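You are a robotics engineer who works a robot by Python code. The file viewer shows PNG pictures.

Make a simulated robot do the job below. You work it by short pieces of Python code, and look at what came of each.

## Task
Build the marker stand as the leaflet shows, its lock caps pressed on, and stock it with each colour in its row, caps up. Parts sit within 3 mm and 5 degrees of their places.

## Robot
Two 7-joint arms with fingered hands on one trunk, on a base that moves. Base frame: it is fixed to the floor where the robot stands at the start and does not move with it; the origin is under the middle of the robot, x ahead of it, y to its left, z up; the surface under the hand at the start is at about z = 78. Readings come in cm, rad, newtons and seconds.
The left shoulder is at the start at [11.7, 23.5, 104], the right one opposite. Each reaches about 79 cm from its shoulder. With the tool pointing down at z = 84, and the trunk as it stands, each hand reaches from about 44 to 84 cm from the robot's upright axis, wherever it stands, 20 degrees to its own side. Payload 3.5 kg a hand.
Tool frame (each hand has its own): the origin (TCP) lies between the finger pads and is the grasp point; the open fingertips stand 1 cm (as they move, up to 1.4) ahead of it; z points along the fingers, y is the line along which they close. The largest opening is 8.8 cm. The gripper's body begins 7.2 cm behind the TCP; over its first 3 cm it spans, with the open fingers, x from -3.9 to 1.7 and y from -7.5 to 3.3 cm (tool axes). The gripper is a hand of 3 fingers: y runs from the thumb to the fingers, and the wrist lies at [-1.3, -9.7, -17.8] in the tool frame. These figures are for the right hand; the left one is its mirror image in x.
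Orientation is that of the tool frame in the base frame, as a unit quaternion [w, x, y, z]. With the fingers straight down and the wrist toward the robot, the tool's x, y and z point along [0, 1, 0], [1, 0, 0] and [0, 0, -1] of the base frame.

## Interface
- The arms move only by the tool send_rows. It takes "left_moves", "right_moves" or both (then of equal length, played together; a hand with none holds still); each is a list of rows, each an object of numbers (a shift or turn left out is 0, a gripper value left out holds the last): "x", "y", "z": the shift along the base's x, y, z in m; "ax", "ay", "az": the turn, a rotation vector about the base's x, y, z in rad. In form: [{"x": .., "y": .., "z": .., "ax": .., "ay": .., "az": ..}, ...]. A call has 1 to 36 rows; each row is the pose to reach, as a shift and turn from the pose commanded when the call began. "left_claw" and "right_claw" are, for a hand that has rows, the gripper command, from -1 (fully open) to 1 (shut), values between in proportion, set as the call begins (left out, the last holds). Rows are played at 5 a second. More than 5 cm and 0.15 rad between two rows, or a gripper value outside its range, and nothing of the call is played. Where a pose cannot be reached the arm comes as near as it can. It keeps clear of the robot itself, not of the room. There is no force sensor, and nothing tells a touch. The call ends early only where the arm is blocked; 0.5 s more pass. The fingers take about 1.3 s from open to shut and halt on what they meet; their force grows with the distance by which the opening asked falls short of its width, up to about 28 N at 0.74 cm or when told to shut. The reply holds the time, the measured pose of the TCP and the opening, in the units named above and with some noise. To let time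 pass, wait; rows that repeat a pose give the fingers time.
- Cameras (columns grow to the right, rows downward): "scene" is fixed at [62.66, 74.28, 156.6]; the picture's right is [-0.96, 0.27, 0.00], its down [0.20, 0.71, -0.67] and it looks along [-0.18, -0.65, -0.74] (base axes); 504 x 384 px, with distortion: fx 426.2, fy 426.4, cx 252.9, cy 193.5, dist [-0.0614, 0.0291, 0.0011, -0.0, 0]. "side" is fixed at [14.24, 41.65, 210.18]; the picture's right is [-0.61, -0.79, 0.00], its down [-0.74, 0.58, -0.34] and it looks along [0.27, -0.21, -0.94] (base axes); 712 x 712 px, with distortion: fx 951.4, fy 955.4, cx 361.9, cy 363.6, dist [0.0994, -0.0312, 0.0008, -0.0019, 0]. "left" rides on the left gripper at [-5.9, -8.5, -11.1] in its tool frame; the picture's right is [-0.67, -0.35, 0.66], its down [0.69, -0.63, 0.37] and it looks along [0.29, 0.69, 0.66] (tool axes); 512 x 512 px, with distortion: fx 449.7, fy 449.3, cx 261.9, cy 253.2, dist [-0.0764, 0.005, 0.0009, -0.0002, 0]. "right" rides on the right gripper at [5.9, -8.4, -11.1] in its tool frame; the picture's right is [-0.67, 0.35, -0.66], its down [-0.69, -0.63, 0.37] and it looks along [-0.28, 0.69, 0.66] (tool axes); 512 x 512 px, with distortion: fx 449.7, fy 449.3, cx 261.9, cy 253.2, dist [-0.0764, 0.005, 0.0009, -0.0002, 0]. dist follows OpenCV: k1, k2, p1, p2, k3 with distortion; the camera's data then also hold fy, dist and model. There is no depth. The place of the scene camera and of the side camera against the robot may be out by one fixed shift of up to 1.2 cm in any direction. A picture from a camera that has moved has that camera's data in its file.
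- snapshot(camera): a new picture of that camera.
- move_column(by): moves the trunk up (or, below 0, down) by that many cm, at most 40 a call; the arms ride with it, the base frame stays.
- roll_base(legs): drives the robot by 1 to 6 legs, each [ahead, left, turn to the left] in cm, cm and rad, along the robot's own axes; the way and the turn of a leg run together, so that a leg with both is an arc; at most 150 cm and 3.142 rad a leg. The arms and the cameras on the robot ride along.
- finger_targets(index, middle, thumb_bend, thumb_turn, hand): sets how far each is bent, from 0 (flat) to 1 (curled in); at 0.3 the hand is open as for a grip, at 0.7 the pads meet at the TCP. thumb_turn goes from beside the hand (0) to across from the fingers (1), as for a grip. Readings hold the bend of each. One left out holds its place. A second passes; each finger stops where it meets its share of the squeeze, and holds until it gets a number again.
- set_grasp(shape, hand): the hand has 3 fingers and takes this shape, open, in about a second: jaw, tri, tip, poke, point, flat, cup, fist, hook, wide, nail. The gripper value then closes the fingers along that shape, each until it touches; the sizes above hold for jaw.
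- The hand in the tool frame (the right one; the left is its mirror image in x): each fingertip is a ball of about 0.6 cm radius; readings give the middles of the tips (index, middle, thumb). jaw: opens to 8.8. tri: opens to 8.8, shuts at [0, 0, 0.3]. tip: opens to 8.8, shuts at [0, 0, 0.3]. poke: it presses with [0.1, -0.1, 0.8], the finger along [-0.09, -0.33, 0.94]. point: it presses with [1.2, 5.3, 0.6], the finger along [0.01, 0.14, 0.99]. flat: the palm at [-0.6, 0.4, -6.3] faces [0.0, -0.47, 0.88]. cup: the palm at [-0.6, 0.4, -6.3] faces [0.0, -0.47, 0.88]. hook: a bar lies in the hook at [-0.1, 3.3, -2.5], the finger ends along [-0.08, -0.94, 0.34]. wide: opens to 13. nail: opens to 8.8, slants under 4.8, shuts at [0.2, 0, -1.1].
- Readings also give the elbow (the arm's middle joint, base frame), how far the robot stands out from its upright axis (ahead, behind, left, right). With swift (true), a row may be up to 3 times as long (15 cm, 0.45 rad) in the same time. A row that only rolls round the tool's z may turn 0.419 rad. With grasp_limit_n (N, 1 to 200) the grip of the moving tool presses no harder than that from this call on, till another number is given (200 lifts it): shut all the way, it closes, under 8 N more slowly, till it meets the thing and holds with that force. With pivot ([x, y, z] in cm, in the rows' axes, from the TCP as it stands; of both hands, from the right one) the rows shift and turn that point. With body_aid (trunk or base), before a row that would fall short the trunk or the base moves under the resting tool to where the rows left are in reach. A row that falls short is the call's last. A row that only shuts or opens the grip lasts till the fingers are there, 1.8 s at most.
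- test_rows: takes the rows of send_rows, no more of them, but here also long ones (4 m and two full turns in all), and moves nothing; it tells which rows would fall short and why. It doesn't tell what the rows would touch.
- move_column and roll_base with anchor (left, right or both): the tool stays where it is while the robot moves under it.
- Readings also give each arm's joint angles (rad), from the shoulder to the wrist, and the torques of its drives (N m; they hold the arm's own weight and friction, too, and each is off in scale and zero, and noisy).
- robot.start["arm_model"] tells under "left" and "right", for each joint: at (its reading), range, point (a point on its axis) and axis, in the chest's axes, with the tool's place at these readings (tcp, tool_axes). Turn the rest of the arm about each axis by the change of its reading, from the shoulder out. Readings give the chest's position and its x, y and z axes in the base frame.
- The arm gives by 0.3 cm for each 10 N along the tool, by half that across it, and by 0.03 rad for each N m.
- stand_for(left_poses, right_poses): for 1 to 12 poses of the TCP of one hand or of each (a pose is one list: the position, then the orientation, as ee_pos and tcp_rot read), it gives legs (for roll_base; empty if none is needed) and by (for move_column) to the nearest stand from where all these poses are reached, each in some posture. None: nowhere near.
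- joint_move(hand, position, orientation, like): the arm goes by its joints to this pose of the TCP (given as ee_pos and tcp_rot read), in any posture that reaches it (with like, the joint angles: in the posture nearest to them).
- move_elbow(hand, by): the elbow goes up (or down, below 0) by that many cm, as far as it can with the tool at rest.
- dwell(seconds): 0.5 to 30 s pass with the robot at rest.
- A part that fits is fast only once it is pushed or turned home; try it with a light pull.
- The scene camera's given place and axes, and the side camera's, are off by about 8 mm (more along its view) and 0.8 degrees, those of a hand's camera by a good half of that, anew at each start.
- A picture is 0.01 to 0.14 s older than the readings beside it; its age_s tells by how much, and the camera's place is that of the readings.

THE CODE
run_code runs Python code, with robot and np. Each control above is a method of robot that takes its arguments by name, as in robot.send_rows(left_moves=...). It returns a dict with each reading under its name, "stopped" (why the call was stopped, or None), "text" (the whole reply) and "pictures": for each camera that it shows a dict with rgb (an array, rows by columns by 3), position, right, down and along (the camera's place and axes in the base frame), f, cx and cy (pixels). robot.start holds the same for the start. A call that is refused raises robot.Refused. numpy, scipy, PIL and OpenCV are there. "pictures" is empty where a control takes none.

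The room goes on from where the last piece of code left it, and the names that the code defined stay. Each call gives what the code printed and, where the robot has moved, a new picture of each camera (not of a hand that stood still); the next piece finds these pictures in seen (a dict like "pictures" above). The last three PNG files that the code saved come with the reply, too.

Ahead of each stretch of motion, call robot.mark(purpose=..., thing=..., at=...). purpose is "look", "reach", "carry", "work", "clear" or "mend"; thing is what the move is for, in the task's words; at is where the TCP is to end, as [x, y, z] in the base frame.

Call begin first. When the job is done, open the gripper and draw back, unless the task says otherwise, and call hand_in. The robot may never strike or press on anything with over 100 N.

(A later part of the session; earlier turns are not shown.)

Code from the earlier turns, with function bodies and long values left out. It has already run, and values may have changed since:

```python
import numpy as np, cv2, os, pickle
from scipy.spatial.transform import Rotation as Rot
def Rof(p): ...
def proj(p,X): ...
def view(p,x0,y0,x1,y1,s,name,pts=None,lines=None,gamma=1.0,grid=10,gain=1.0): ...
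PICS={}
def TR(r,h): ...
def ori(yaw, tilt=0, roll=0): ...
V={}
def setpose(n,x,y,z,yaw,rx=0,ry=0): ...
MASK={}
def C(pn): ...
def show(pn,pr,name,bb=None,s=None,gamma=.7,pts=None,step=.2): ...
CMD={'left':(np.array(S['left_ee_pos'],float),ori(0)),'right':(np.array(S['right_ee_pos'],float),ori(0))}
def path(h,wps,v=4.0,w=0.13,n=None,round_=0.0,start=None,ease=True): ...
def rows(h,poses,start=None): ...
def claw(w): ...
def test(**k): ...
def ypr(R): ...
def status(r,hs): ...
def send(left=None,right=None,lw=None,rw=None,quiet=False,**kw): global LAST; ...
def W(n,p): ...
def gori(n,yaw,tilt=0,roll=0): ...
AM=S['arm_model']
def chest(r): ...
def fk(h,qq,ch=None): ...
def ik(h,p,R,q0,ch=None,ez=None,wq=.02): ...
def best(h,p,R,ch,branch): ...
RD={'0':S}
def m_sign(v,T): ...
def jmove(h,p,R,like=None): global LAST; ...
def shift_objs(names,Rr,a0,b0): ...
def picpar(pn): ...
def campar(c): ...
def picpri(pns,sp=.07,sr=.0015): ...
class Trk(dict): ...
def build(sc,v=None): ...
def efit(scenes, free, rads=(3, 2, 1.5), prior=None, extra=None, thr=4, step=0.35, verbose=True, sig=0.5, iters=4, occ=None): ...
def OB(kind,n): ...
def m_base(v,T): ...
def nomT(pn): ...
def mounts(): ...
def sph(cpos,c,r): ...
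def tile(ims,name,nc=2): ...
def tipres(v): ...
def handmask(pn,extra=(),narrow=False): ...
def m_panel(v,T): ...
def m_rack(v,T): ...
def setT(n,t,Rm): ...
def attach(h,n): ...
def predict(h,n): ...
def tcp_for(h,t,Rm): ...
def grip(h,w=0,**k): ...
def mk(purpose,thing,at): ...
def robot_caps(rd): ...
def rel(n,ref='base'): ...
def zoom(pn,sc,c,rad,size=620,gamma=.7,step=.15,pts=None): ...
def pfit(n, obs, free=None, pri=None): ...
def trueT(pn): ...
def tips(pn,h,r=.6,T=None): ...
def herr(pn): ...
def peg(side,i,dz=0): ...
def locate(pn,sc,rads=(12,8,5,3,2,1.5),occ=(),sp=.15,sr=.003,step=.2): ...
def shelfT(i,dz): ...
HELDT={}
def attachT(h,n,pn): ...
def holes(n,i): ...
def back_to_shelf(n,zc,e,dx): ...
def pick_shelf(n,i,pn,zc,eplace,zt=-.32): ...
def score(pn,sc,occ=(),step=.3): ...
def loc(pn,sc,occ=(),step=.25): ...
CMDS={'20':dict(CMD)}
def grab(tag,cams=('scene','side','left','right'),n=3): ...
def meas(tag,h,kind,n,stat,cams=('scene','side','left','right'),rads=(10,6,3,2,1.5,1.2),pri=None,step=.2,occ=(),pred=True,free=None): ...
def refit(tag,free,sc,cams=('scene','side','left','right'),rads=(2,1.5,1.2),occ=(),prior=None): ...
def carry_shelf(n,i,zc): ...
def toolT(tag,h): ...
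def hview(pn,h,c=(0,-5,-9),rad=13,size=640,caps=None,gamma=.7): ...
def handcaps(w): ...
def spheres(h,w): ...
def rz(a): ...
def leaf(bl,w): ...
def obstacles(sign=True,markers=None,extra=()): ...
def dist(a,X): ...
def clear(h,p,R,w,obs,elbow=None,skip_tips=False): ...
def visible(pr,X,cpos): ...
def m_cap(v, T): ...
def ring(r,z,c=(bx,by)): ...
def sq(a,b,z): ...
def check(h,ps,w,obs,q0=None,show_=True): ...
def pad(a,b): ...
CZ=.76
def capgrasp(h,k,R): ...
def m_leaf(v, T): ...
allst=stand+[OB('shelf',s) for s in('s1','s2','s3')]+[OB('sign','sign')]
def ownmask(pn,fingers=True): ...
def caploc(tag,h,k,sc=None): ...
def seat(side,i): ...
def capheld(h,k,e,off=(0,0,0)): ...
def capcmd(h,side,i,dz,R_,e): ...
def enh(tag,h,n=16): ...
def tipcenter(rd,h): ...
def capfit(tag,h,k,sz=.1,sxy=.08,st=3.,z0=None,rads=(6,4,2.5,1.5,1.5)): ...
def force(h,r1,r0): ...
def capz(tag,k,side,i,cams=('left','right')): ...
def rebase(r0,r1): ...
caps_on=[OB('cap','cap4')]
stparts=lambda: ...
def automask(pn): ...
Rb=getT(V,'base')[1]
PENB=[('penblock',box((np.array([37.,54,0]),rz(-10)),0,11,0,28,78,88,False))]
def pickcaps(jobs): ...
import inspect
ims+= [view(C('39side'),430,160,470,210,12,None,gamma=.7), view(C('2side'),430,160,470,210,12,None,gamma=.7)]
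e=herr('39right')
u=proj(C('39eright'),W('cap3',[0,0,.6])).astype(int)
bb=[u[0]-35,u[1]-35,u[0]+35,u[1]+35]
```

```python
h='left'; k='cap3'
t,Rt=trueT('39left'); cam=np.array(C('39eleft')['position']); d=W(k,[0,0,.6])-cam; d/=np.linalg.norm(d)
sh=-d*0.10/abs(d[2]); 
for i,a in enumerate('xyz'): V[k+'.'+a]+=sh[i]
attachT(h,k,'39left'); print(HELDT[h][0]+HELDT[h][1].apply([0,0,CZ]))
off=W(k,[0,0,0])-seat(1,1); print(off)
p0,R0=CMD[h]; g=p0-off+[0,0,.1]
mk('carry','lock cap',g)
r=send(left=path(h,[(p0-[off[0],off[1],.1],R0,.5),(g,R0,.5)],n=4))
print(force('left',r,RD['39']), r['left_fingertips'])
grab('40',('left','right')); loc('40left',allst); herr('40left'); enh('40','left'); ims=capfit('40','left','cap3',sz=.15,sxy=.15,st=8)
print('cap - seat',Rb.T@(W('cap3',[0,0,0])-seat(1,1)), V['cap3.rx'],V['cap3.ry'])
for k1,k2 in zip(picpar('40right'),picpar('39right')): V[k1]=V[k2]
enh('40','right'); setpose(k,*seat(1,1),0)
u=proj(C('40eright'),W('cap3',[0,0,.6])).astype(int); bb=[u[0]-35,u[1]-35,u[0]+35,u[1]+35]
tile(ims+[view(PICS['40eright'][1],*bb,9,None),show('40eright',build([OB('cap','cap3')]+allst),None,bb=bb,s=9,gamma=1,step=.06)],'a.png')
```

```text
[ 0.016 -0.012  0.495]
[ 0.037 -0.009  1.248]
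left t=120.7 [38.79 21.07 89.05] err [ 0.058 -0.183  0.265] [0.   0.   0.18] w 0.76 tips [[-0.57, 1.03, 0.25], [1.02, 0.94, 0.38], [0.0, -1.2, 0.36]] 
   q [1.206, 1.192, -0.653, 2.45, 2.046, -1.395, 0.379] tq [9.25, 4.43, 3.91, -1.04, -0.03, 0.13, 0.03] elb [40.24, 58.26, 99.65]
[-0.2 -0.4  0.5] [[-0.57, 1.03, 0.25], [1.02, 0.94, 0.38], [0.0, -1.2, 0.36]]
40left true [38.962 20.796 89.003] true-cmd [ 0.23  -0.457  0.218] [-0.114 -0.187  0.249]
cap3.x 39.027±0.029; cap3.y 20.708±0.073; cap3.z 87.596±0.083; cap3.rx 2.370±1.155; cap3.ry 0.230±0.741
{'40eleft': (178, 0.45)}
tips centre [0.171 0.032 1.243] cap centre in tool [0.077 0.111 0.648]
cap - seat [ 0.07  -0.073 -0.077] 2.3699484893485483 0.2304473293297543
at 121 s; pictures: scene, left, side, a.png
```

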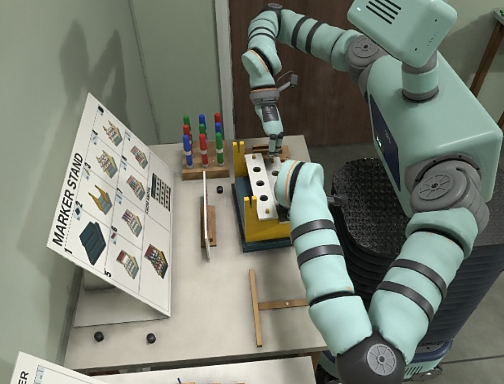

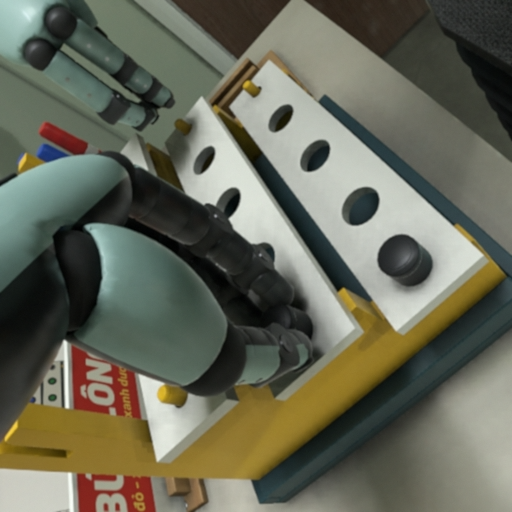

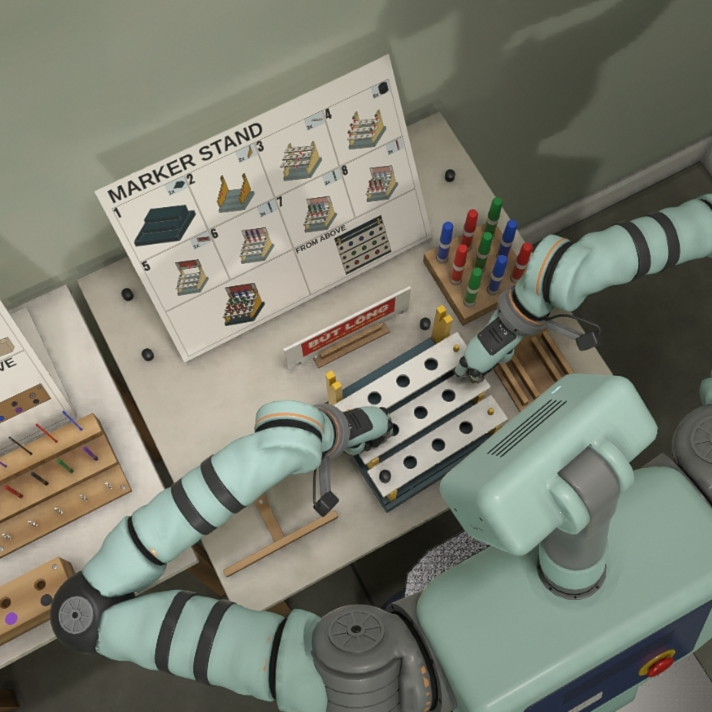

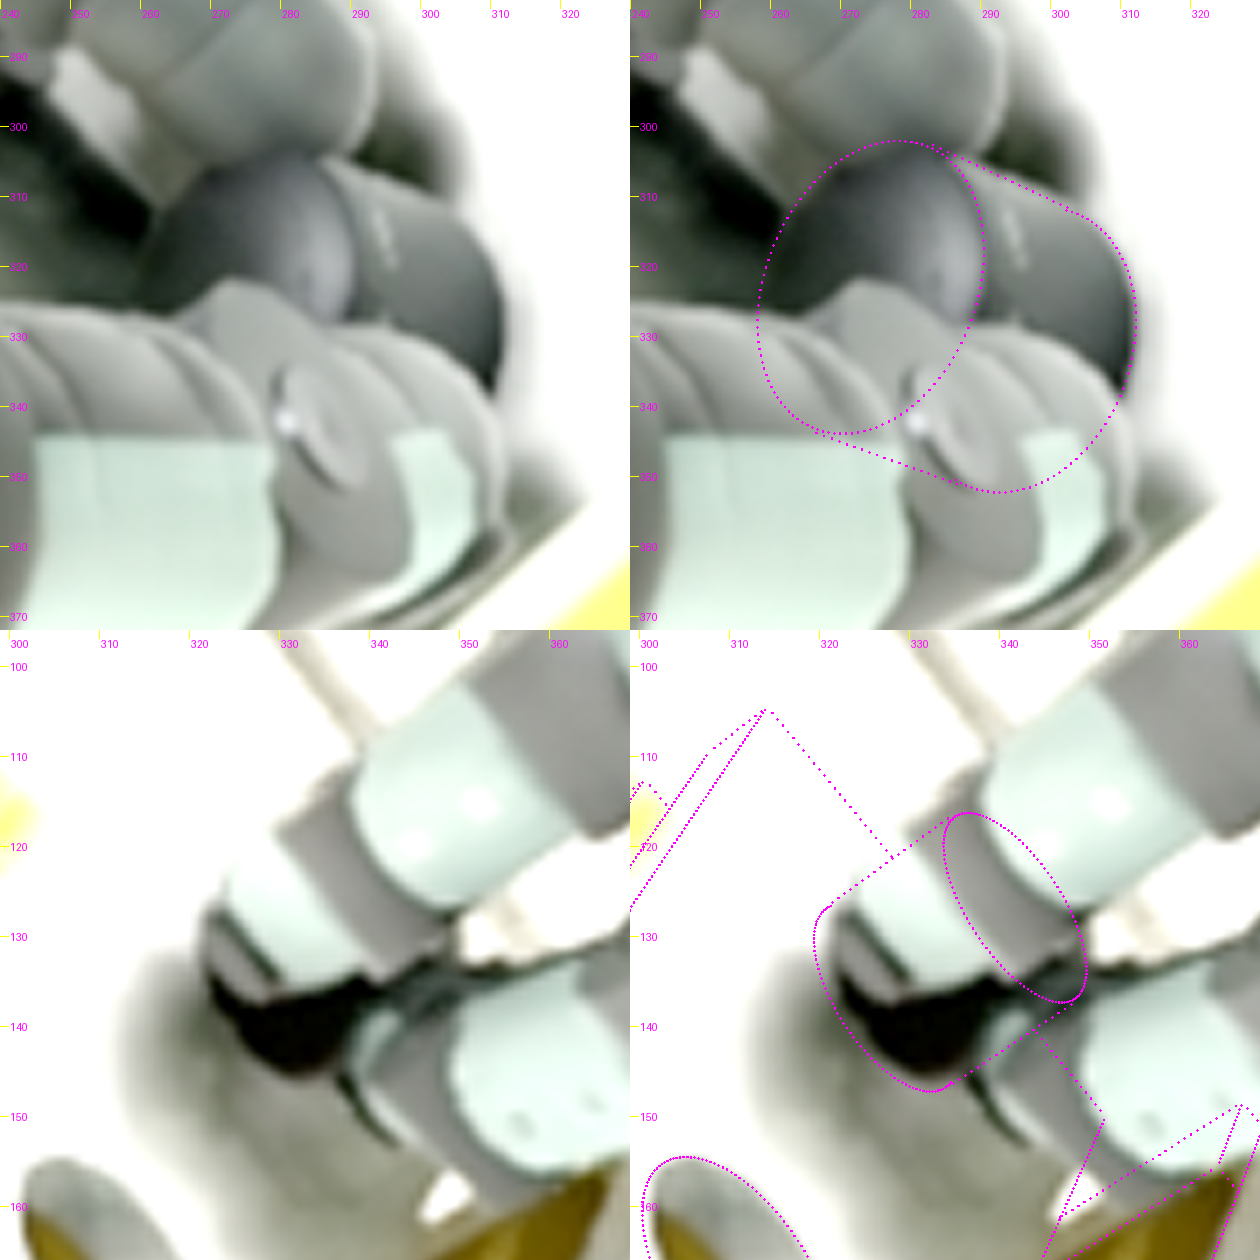

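```python
def presscaps(jobs,depth=1.11):
    # jobs: {hand:(side,i,e)}; cap is down on its peg, fingers still round it
    ps={}; top={}
    for h,(side,i,e) in jobs.items():
        p0,R0=CMD[h]; top[h]=seat(side,i)+[0,0,2.55]-R0.apply([.2 if h=='left' else -.2,.13,0])-e
        ps[h]=[(p0,R0)]*2+path(h,[(np.r_[p0[:2],top[h][2]-.5],R0,1.),(top[h],R0,1.)],n=3)
    h0=list(jobs)[0]; mk('work','lock cap',top[h0]-[0,0,2.55-depth])
    send(**ps,**{h[0]+'w':2.4 for h in jobs},quiet=True)
    r0=send(**{h:[CMD[h]] for h in jobs},**{h[0]+'w':0 for h in jobs},grasp_limit_n=20,quiet=True)
    ps={h:path(h,[(top[h]-[0,0,2.55-depth],CMD[h][1],.5)],n=4) for h in jobs}
    r=send(**{h:q+[q[-1]] for h,q in ps.items()})
    for h in jobs: print(h,'w0',r0[h+'_grip_width'],r0[h+'_fingertips'],'force',force(h,r,r0))
    return r0,r
eL=np.array([.23,-.457,.218])
r0,r=presscaps({'left':(1,1,eL)})
grab('41',('left','right'),n=2)
tile([view(C('41left'),200,230,400,430,3.2,None,gamma=.6,grid=50),view(C('41right'),280,70,400,190,5.3,None,gamma=.6,grid=50)],'a.png')
```

```text
left t=125.6 [38.63 21.13 89.63] err [ 0.079 -0.265  1.065] [-0.14 -0.45  0.29] w 0.01 tips [[-0.6, 0.34, 0.3], [0.65, 0.09, 0.19], [0.02, -0.06, 0.14]] 
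   q [1.222, 1.203, -0.648, 2.454, 2.061, -1.391, 0.384] tq [1.03, 3.91, -4.91, 0.48, 0.37, -1.74, 0.0] elb [40.32, 58.31, 100.38]
left w0 0.01 [[-0.49, 0.38, 0.32], [0.94, 0.21, 0.33], [-0.05, -0.32, 0.15]] force [ 3.4  1.8 30.5]
at 126 s; pictures: scene, left, side, a.png
```

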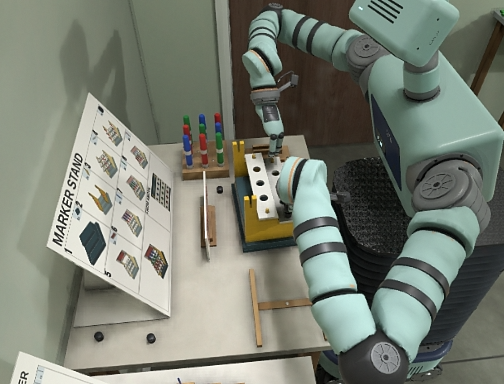

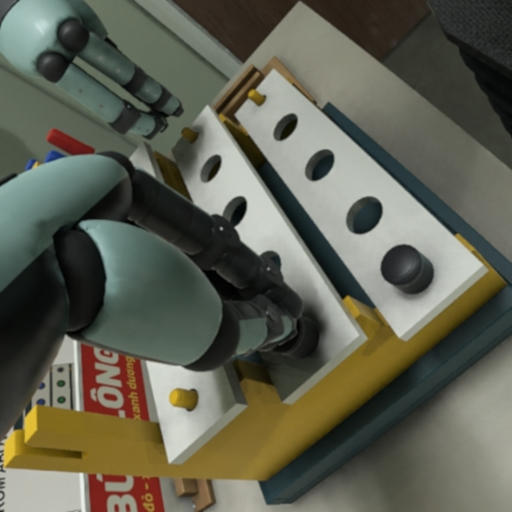

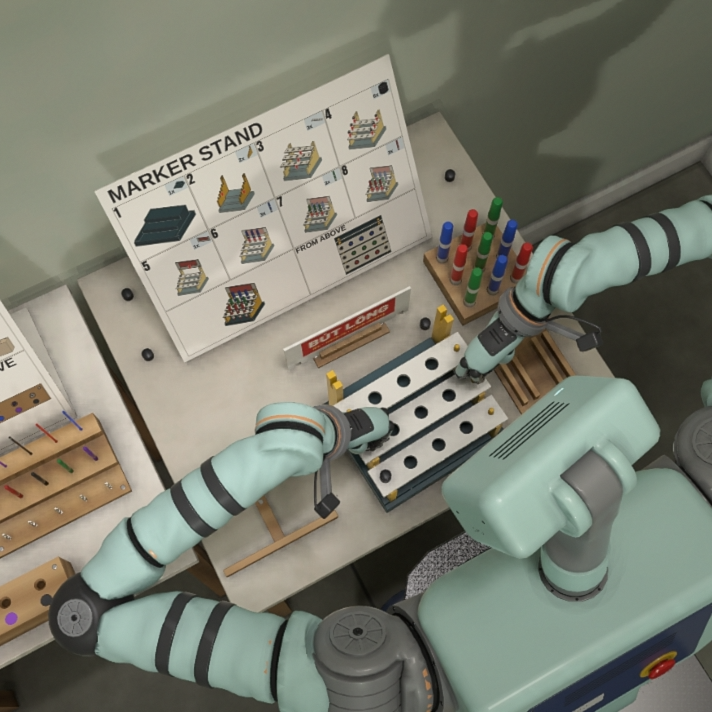

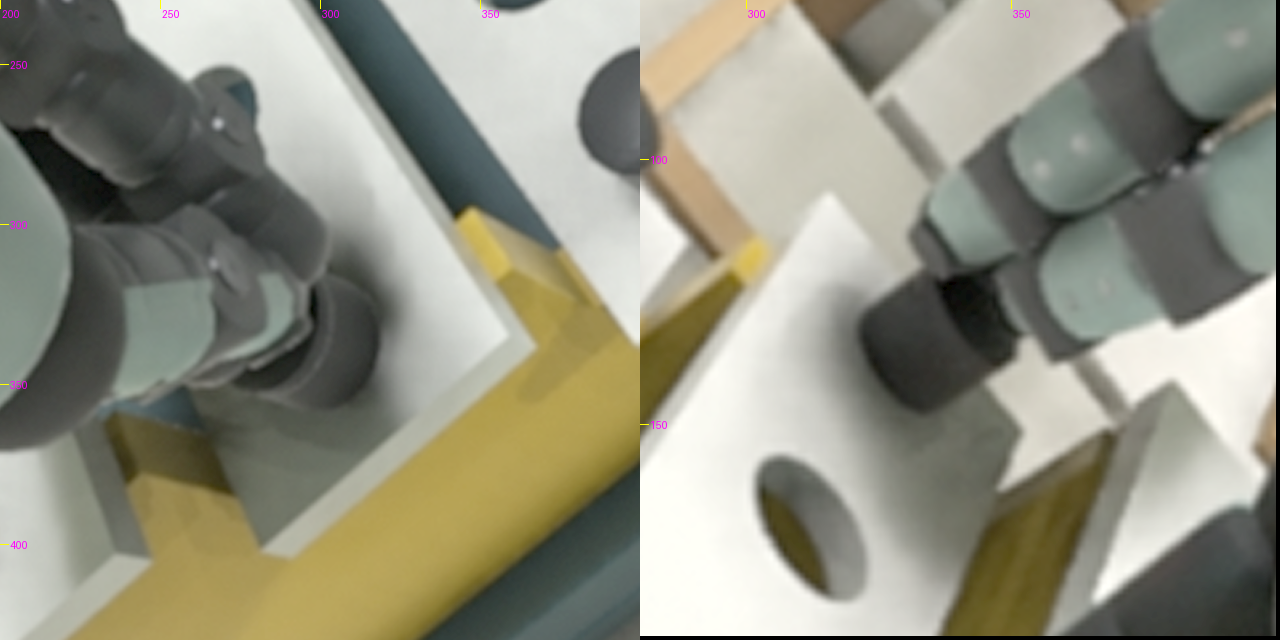

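```python
setpose('cap3',*seat(1,1),0); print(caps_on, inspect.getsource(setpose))
def sidecap(pn,k,guess):
    setpose(k,guess[0],guess[1],78.284,0); MASK.pop(pn,None)
    efit({pn:[OB('cap',k)]},[k+'.x',k+'.y'],rads=(4,3,2,1.5),step=.05,verbose=False,sig=1); return W(k,[0,0,0])
a=sidecap('2side','tmpc',[64.36,-15.56]); b=sidecap('39side','tmpc',[66.3,-17]); print(a,b)
setpose('cap6',*(W('cap6_0',[0,0,0])+b-a),0); print(W('cap6',[0,0,0]),W('cap2',[0,0,0]),W('cap1',[0,0,0]),W('cap5',[0,0,0]))
for t in ['36','37','38']:
    print(t,{h:(CMDS[t][h][0],CMDS[t][h][1].as_quat()) for h in CMDS[t]}, RD[t]['left_grip_width'],RD[t]['right_grip_width'])
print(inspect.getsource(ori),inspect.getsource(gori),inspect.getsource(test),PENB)
print([k for k in PICS if k[:2] in('36','37','38')])
for k in ['37left','37right','38left','38right']:
    if k in PICS: herr(k)
```

```text
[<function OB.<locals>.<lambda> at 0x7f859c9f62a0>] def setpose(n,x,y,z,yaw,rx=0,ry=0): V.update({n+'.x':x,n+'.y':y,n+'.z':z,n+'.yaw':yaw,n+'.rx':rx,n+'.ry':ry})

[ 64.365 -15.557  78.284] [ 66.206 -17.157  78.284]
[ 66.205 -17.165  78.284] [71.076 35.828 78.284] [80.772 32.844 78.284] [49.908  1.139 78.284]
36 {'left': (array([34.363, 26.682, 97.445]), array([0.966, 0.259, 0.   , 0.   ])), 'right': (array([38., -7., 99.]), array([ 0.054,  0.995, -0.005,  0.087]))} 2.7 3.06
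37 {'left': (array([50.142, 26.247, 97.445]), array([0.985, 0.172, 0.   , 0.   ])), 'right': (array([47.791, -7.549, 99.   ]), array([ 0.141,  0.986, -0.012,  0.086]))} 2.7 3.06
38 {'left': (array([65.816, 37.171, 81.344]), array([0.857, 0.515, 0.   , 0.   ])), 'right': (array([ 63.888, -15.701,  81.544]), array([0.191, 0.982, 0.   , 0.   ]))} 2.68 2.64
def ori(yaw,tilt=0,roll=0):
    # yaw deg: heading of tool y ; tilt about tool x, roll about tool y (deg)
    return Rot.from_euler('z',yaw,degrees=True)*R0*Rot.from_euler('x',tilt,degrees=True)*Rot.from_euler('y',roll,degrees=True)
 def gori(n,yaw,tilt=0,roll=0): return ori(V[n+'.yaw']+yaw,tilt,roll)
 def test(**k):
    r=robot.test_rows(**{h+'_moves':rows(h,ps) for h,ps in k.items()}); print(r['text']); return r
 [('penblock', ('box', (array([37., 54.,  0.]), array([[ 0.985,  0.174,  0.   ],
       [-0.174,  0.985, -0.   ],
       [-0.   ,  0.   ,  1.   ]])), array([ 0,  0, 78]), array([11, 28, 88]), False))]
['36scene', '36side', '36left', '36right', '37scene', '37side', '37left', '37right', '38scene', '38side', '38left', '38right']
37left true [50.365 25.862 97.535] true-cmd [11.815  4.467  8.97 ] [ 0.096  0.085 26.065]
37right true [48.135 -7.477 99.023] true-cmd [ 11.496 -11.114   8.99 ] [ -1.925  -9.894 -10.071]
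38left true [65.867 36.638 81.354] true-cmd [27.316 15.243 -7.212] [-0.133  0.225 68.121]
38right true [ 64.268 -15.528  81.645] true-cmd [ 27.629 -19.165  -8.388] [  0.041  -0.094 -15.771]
at 126 s; pictures: none, as the robot has not moved
```

```python
def capgrasp(h,k,R): return W(k,[0,0,CZ])-R.apply([.12 if h=='left' else -.1,.08,.2])
eLf=np.array([.05,-.53,.03]); eRf=np.array([.38,.17,.10])
obs=obstacles(extra=PENB)
RL=ori(-28); RR=ori(68)
gL=capgrasp('left','cap2',RL)-eLf; gR=capgrasp('right','cap6',RR)-eRf
pL0,RL0=CMD['left']; pR0,RR0=CMD['right']
wl=[(pL0+[0,0,3.2],RL0,2.),(np.array([42,28,95.]),ori(-80),3.5),(np.array([58,35.5,92.]),ori(-45)),(gL+[-1.5,.5,6],RL),(gL+[0,0,2.2],RL,2.)]
wr=[(pR0+[0,0,2],RR0,2.),(np.array([40,-3,96.5]),ori(80),3.5),(np.array([55,-12,96.]),ori(72)),(gR+[-1,.5,13],RR),(gR+[0,0,6],RR),(gR+[0,0,2.2],RR,2.)]
psL=path('left',wl,n=17,round_=.8); psR=path('right',wr,n=17,round_=.8)
check('left',psL[2:],2.7,obs); check('right',psR,2.7,obs)
for h,ps in(('left',psL),('right',psR)):
    print([clear(h,p,R,2.7,obs) for p,R in ps])
test(left=psL,right=psR)
print(RD['38']['left_fingertips'],RD['38']['right_fingertips'])
```

```text
left rows 15 min clearance (-0.65, 'nleaflet', 12, 14) ik err 4.70 margin 0.02 q [ 1.639  0.69  -1.133  0.195  2.837 -2.27  -1.28 ] elbow [ 47.327  41.347 101.899]
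right rows 17 min clearance (0.72, 'm22', 99, 16) ik err 0.65 margin 0.02 q [ 1.162  0.649 -0.441  1.4    1.014 -1.849  1.42 ] elbow [ 30.938 -22.931  90.183]
[(1.4, 's2', 3), (2.14, 's3', 3), (2.54, 's3', 3), (2.89, 's3', 3), (3.26, 's3', 3), (3.75, 's3', 3), (4.45, 's3', 3), (5.31, 's3', 3), (6.25, 's3', 3), (7.24, 's3', 3), (8.33, 'p1', 4), (10.9, 'p1', 4), (10.98, 'refills', 7), (6.78, 'leaflet', 3), (2.41, 'nleaflet', 12), (0.03, 'nleaflet', 12), (-0.65, 'nleaflet', 12)]
[(1.8, 's3', 3), (2.21, 's3', 3), (2.47, 's3', 3), (2.48, 'p2', 4), (2.12, 'p2', 4), (2.71, 'p2', 4), (3.01, 'p2', 0), (3.87, 'p2', 0), (4.98, 'p2', 0), (5.11, 'm20', 0), (4.1, 'm21', 3), (3.55, 'm11', 6), (2.99, 'm01', 6), (5.64, 'm02', 7), (5.6, 'leaflet', 8), (3.02, 'm02', 11), (2.05, 'm02', 11)]
left hand would fall short: row 7, 8, 9, 10, 11, 12, 13, 14, 16, 17 (row 7: joint 5 at its end (1 is at the shoulder); short by 0.6 cm and 0.122 rad; the last pose is in reach with the trunk moved by -5.0 cm; with body_aid the robot looks for a place from which the rows are in reach)
right hand would fall short: row 7, 8 (row 7: joint 4, 6 at its end (1 is at the shoulder); short by 0.5 cm and 0.105 rad; another posture of the arm reaches the last pose; with body_aid the robot looks for a place from which the rows are in reach)
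left fingertips at the last pose, as now bent (base frame): [[70.5, 36.4, 81.3], [71.6, 35.8, 81.4], [71.1, 36.3, 81.5]]
right fingertips at the last pose, as now bent (base frame): [[66.5, -17.1, 81.0], [65.9, -18.3, 81.2], [65.8, -17.2, 81.2]]
[[-0.49, 2.01, 0.33], [0.96, 2.05, 0.41], [0.03, -2.01, 0.29]] [[0.44, 1.9, 0.35], [-0.92, 1.88, 0.19], [-0.03, -1.87, 0.19]]
at 126 s; pictures: scene, side
```

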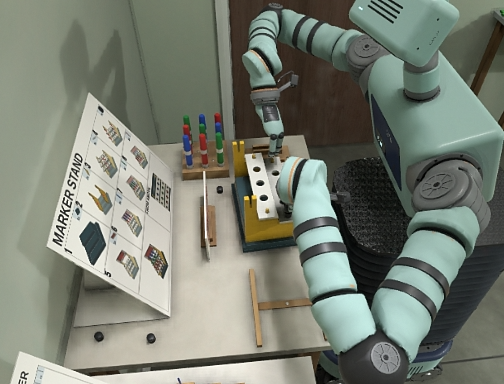

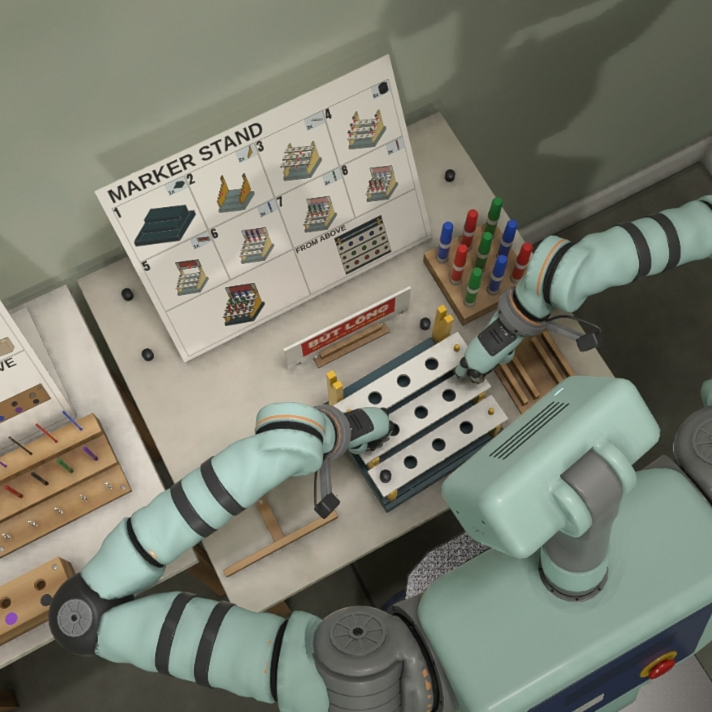

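```python
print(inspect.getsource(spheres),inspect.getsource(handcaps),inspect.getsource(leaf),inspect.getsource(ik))
for y in(-60,-50,-40,-30,-25,-20,-10): print(y,clear('left',gL,ori(y),2.7,obs),clear('left',capgrasp('left','cap1',ori(y)),ori(y),2.7,obs))
for t in ['36','37','38','39']: print(t,RD[t]['left_joint angles'],RD[t]['right_joint angles'],RD[t]['left_elbow'] if 'left_elbow' in RD[t] else [k for k in RD[t] if 'elb' in k])
print(AM['left']['range'],AM['right']['range'])
```

```text
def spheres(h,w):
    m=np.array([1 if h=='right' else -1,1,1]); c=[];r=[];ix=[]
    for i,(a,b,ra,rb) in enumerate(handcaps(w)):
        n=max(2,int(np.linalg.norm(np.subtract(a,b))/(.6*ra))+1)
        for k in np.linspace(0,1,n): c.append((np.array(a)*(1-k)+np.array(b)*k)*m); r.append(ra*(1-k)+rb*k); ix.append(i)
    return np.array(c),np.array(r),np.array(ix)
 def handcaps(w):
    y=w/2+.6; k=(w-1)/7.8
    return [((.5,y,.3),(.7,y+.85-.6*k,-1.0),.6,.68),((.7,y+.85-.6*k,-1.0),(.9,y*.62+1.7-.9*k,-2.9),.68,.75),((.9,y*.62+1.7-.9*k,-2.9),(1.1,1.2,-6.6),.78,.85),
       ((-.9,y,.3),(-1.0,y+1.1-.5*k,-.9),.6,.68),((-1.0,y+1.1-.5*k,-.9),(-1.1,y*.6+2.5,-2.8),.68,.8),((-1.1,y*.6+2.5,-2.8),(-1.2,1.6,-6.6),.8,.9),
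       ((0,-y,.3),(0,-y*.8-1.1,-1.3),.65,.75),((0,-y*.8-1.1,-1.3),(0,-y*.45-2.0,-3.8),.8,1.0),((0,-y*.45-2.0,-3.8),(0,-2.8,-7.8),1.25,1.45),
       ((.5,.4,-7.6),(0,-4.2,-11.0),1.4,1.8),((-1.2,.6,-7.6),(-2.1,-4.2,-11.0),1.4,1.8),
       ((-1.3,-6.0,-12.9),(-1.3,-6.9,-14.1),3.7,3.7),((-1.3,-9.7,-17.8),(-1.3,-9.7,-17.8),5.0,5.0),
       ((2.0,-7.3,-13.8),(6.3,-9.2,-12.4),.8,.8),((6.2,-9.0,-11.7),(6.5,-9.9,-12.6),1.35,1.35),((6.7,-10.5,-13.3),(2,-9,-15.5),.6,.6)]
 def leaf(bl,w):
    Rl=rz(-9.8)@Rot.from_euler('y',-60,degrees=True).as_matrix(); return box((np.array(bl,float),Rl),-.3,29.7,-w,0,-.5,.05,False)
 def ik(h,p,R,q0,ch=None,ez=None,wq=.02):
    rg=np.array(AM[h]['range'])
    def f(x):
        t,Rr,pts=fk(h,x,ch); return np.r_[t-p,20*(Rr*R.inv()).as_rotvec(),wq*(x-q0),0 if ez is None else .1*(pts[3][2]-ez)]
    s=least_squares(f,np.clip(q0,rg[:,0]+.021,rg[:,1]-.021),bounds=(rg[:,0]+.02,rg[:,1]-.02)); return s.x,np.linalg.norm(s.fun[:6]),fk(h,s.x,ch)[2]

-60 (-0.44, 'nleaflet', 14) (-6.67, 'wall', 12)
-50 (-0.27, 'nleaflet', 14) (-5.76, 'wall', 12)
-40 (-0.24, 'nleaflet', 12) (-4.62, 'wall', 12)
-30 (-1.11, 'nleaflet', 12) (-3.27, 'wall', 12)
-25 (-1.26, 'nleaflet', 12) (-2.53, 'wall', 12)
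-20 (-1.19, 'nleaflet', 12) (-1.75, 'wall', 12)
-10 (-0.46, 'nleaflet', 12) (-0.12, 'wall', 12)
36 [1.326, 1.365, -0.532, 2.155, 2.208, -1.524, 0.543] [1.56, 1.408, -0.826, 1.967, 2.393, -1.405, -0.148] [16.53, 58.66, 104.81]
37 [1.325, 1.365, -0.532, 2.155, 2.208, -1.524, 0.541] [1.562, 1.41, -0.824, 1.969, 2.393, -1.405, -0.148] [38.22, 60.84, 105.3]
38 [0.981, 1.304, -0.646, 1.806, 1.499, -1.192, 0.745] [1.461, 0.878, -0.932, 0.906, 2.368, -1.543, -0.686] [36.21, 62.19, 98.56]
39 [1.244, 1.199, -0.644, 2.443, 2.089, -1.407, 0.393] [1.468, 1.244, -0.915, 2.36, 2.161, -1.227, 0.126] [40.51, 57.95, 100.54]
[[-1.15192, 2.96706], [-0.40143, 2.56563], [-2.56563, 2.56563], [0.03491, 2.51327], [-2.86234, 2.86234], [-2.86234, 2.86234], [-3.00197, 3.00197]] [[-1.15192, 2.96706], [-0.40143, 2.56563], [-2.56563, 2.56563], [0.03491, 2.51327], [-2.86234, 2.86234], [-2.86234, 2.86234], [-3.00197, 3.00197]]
at 126 s; pictures: none, as the robot has not moved
```

```python
import types,dis
R0=Rot.from_matrix(np.array([[0,1,0],[1,0,0],[0,0,-1.]]).T); print(ori(-28).as_quat())
def gl(c):
    s={i.argval for i in dis.get_instructions(c) if i.opname=='LOAD_GLOBAL'}
    for x in c.co_consts:
        if isinstance(x,types.CodeType): s|=gl(x)
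    return s
used=set()
for n_,f_ in list(globals().items()):
    if isinstance(f_,types.FunctionType) and f_.__globals__ is globals(): used|=gl(f_.__code__)
import builtins
print(sorted(x for x in used if not hasattr(builtins,x) and not isinstance(globals().get(x),(types.FunctionType,types.ModuleType))))
RL=ori(-28); RR=ori(68)
gL=capgrasp('left','cap2',RL)-eLf; gR=capgrasp('right','cap6',RR)-eRf
pL0,RL0=CMD['left']; pR0,RR0=CMD['right']
wl=[(pL0+[0,0,3.2],RL0,2.),(np.array([43,28,94.]),ori(-80),3.5),(np.array([58,35.5,91.]),ori(-45)),(gL+[-1.5,.5,6],RL),(gL+[0,0,2.2],RL,2.)]
wr=[(pR0+[0,0,2],RR0,2.),(np.array([40,-3,96.5]),ori(80),3.5),(np.array([55,-12,96.]),ori(72)),(gR+[-1,.5,13],RR),(gR+[0,0,6],RR),(gR+[0,0,2.2],RR,2.)]
psL=path('left',wl,n=17,round_=.8); psR=path('right',wr,n=17,round_=.8)
check('left',psL[2:],2.7,obs); check('right',psR,2.7,obs)
for h,ps in(('left',psL),('right',psR)):
    print([clear(h,p,R,2.7,obs) for p,R in ps])
test(left=psL,right=psR);
```

```text
[0.857 0.515 0.    0.   ]
['AM', 'BODY', 'CAM', 'CMD', 'CMDS', 'CZ', 'EH', 'FIX', 'HELD', 'HELDT', 'HM', 'HMN', 'I3', 'LAST', 'LOG', 'MASK', 'MASK_HEAD', 'MK', 'MP', 'MR', 'OBS', 'PICS', 'PRI', 'PT', 'R0', 'RD', 'Rb', 'Rot', 'Slerp', 'TIPO', 'Trk', 'V', 'bx', 'by', 'robot']
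left rows 15 min clearance (0.89, 's3', 3, 0) ik err 0.00 margin 0.09 q [ 1.109  1.158 -0.696  1.53   1.529 -1.21   0.59 ] elbow [39.463 58.41  97.33 ]
right rows 17 min clearance (1.47, 's3', 3, 0) ik err 0.00 margin 0.17 q [ 1.533  0.755 -0.934  0.589  2.405 -1.639 -0.815] elbow [ 34.852 -22.484 100.051]
[(0.87, 's2', 3), (1.54, 's3', 3), (1.87, 's3', 3), (2.77, 'p1', 4), (3.3, 'p1', 4), (5.15, 'p1', 4), (6.87, 'p1', 2), (8.91, 'p1', 2), (10.83, 'sign', 0), (11.74, 'sign', 0), (9.33, 'leaflet', 3), (6.35, 'leaflet', 3), (3.89, 'leaflet', 0), (2.45, 'leaflet', 0), (2.25, 'leaflet', 2), (2.22, 'leaflet', 2), (2.22, 'leaflet', 2)]
[(1.62, 's3', 3), (2.34, 's3', 3), (3.43, 'p2', 3), (3.14, 'p2', 3), (4.26, 'p2', 3), (4.17, 'm20', 3), (3.73, 'm21', 6), (3.91, 'm11', 6), (3.53, 'm01', 3), (3.17, 'm02', 6), (4.81, 'm02', 6), (3.5, 'leaflet', 4), (3.24, 'leaflet', 4), (3.84, 'leaflet', 4), (4.26, 'leaflet', 2), (4.64, 'leaflet', 2), (4.86, 'leaflet', 2)]
every row is in reach
left fingertips at the last pose, as now bent (base frame): [[71.0, 35.4, 81.3], [71.5, 36.6, 81.4], [71.1, 36.1, 81.5]]
right fingertips at the last pose, as now bent (base frame): [[65.7, -17.0, 81.0], [67.0, -17.5, 81.2], [65.9, -17.7, 81.2]]
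at 126 s; pictures: scene, side
```

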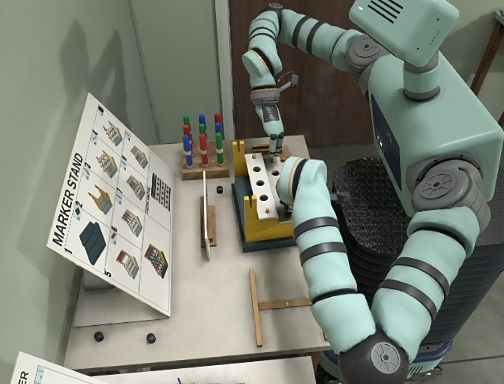

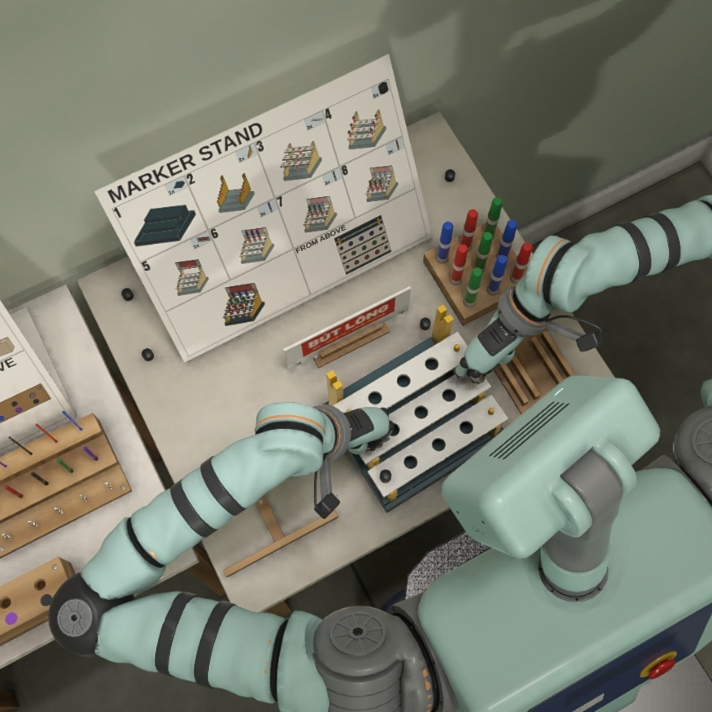

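```python
mk('clear','lock cap',pL0+[0,0,2.6])
send(left=[(pL0+[0,0,1.0],RL0),(pL0+[0,0,2.6],RL0)],quiet=True)
wl=[(pL0+[0,.3,4],RL0,2.),(np.array([43,28,94.]),ori(-80),3.5),(np.array([58,35.5,91.]),ori(-45)),(gL+[-1.8,1.,6],RL),(gL+[0,0,2.2],RL,2.)]
psL=path('left',wl,n=17,round_=.8)
mk('mend','lock cap',gR+[0,0,2.2])
r=send(left=psL,right=psR,lw=2.7,rw=2.7)
grab('42')
eL=caploc('42','left','cap2'); eR=caploc('42','right','cap6')
tile([zoom('42left',[OB('cap','cap2')],W('cap2',[0,0,.6]),2.5),zoom('42right',[OB('cap','cap6')],W('cap6',[0,0,.6]),2.5)],'a.png')
```

```text
left t=131.1 [71.06 36.05 81.6 ] err [ 0.161 -0.239  0.186] [-0.02  0.26  0.26] w 2.45 tips [[-0.45, 1.92, 0.48], [1.02, 1.88, 0.38], [0.04, -2.0, 0.36]] 
   q [1.119, 1.178, -0.702, 1.564, 1.532, -1.22, 0.625] tq [11.95, 8.0, 5.68, 0.49, -0.05, 0.23, 0.06] elb [39.56, 58.69, 97.76]
right t=131.1 [ 65.97 -17.44  81.34] err [ 0.268 -0.069 -0.004] [-0.04 -0.22 -0.01] w 2.45 tips [[0.43, 1.89, 0.45], [-0.91, 2.04, 0.38], [-0.05, -1.97, 0.28]] 
   q [1.513, 0.787, -0.908, 0.661, 2.384, -1.628, -0.784] tq [14.89, 6.19, 3.84, 1.34, 0.31, 0.25, 0.12] elb [34.53, -23.31, 99.97]

pic.42left [ 0.031 -0.122 -0.08 ] [0. 0. 0.] sd [0.01  0.012 0.063]
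{'42left': (197, 0.09)}
42left true [70.96  35.926 81.573] true-cmd [ 0.061 -0.363  0.159] [0.001 0.196 0.203]
cap in tool [-0.029  0.156  2.528]

pic.42right [-0.194 -0.156  0.02 ] [0. 0. 0.] sd [0.017 0.045 0.121]
{'42right': (36, 0.58)}
42right true [ 65.885 -17.187  81.329] true-cmd [ 0.183  0.184 -0.015] [ 0.038 -0.318 -0.092]
cap in tool [-0.277  0.135  2.286]
at 131 s; pictures: scene, right, left, side, a.png
```

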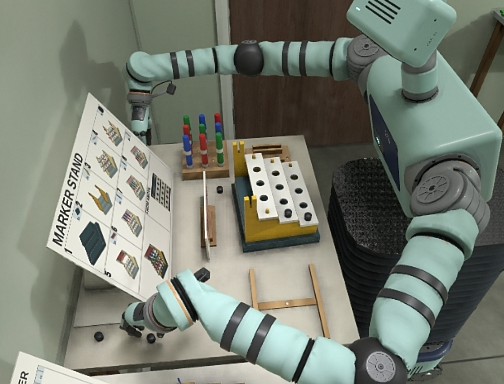

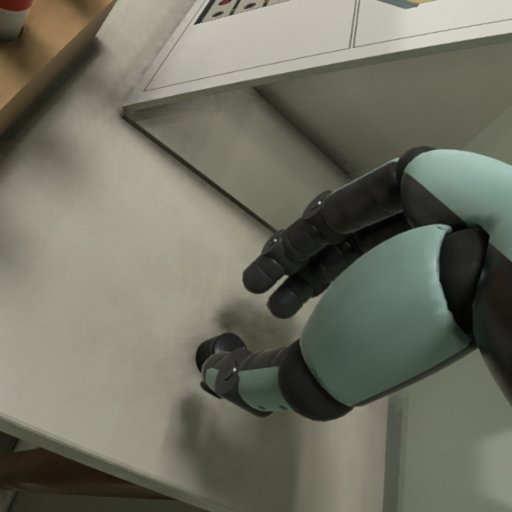

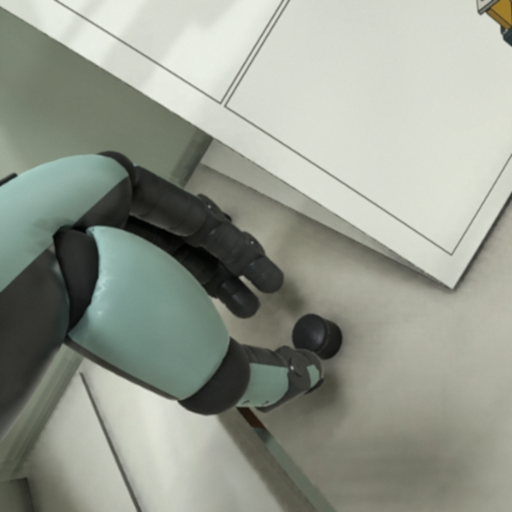

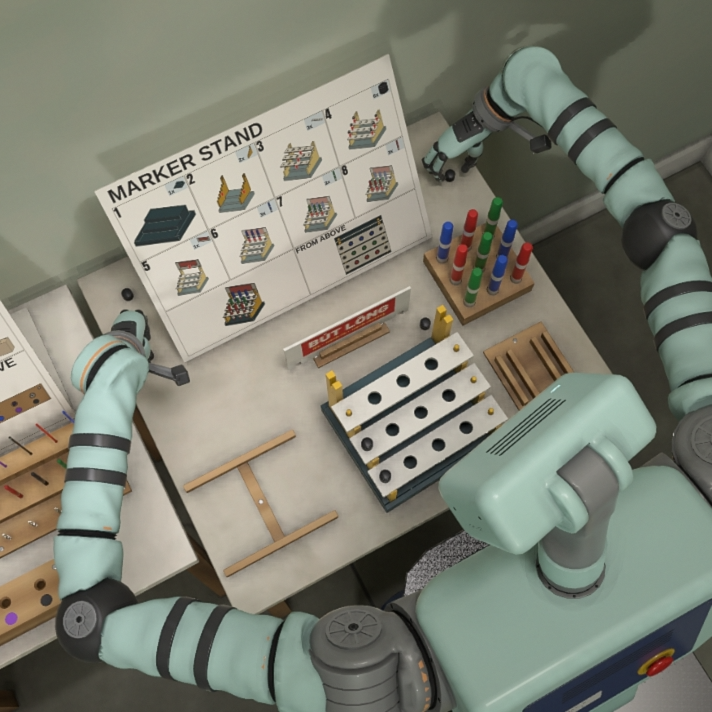

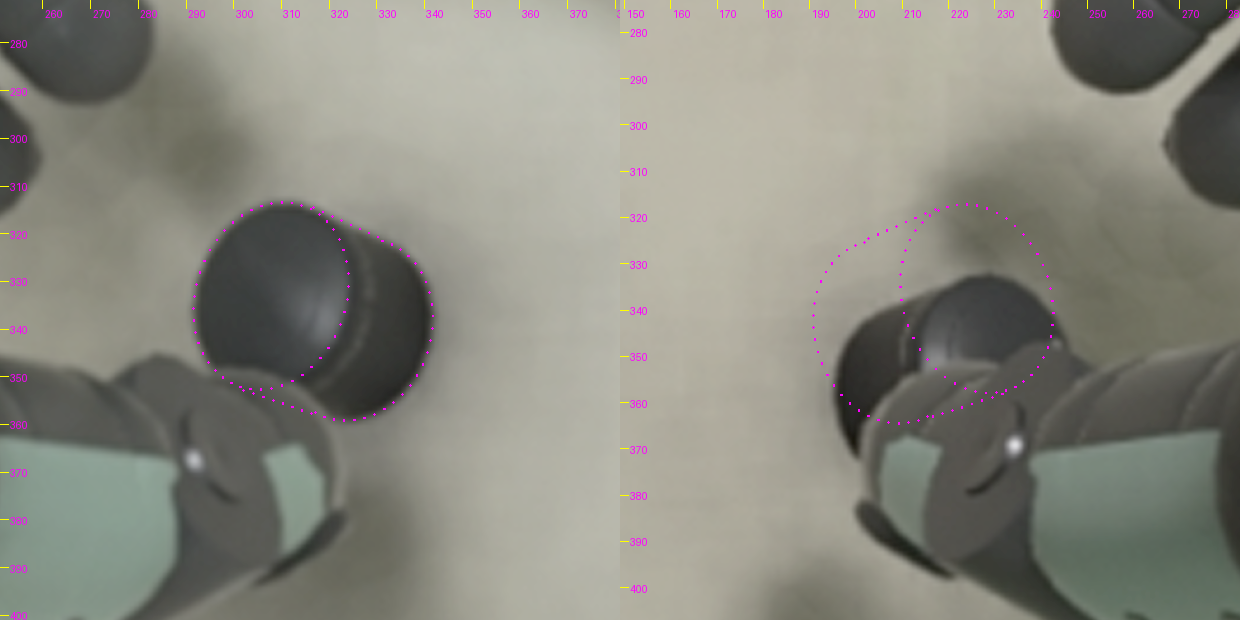

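```python
def caploc(tag,h,k,sz=.1,ez=None):
    # the hand's place comes from the readings, the cap's x,y from the picture
    pn=tag+h; ownmask(pn); pp=picpri([pn],.1,.002); rd=RD[tag]
    e0=(TR(rd,h)[0]-CMDS[tag][h][0])*.6; 
    if ez is not None: e0[2]=ez
    V.update(zip(pp,np.r_[Rof(PICS[pn][1])@(CMDS[tag][h][0]+e0-nomT(pn)[0]),0,0,0]))
    c0=W(k,[0,0,0]); best=None
    for dx in(-.8,-.4,0,.4,.8):
        for dy in(-.8,-.4,0,.4,.8):
            setpose(k,*(c0+[dx,dy,0]),0)
            efit({pn:[OB('cap',k)]},[k+'.x',k+'.y'],rads=(6,3,2),step=.08,iters=2,sig=1.2,verbose=False)
            s=score(pn,[OB('cap',k)],())
            if best is None or s>best[0]: best=(s,W(k,[0,0,0]))
    setpose(k,*best[1],0)
    efit({pn:[OB('cap',k)]},[k+'.x',k+'.y',k+'.z'],rads=(3,2,1.5),step=.05,iters=3,sig=1.2,prior={k+'.z':sz})
    t,Rt=trueT(pn); print(h,'score',best[0],'cap moved',W(k,[0,0,0])-c0,'cap in tool',Rt.T@(W(k,[0,0,CZ])-t),'e',t-CMDS[tag][h][0]); return t-CMDS[tag][h][0]
ims=[zoom('38right',[OB('cap','cap6_0')],W('cap6_0',[0,0,.6]),2.5)]
eL=caploc('42','left','cap2'); eR=caploc('42','right','cap6')
tile(ims+[zoom('42left',[OB('cap','cap2')],W('cap2',[0,0,.6]),2.5),zoom('42right',[OB('cap','cap6')],W('cap6',[0,0,.6]),2.5),zoom('42side',[OB('cap','cap6')],W('cap6',[0,0,.6]),4)],'a.png')
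```

```text
cap2.x 71.118±0.039; cap2.y 36.048±0.006; cap2.z 78.231±0.051
{'42left': (196, 0.08)}
left score 28.028629412179622 cap moved [ 0.042  0.221 -0.053] cap in tool [-0.025  0.161  2.535] e [ 0.097 -0.144  0.113]
cap6.x 66.480±0.045; cap6.y -17.893±0.033; cap6.z 78.283±0.071
{'42right': (126, 0.08)}
right score 21.178271975998552 cap moved [ 0.275 -0.728 -0.002] cap in tool [-0.741 -0.219  2.303] e [ 0.16  -0.041 -0.001]
at 131 s; pictures: a.png
```

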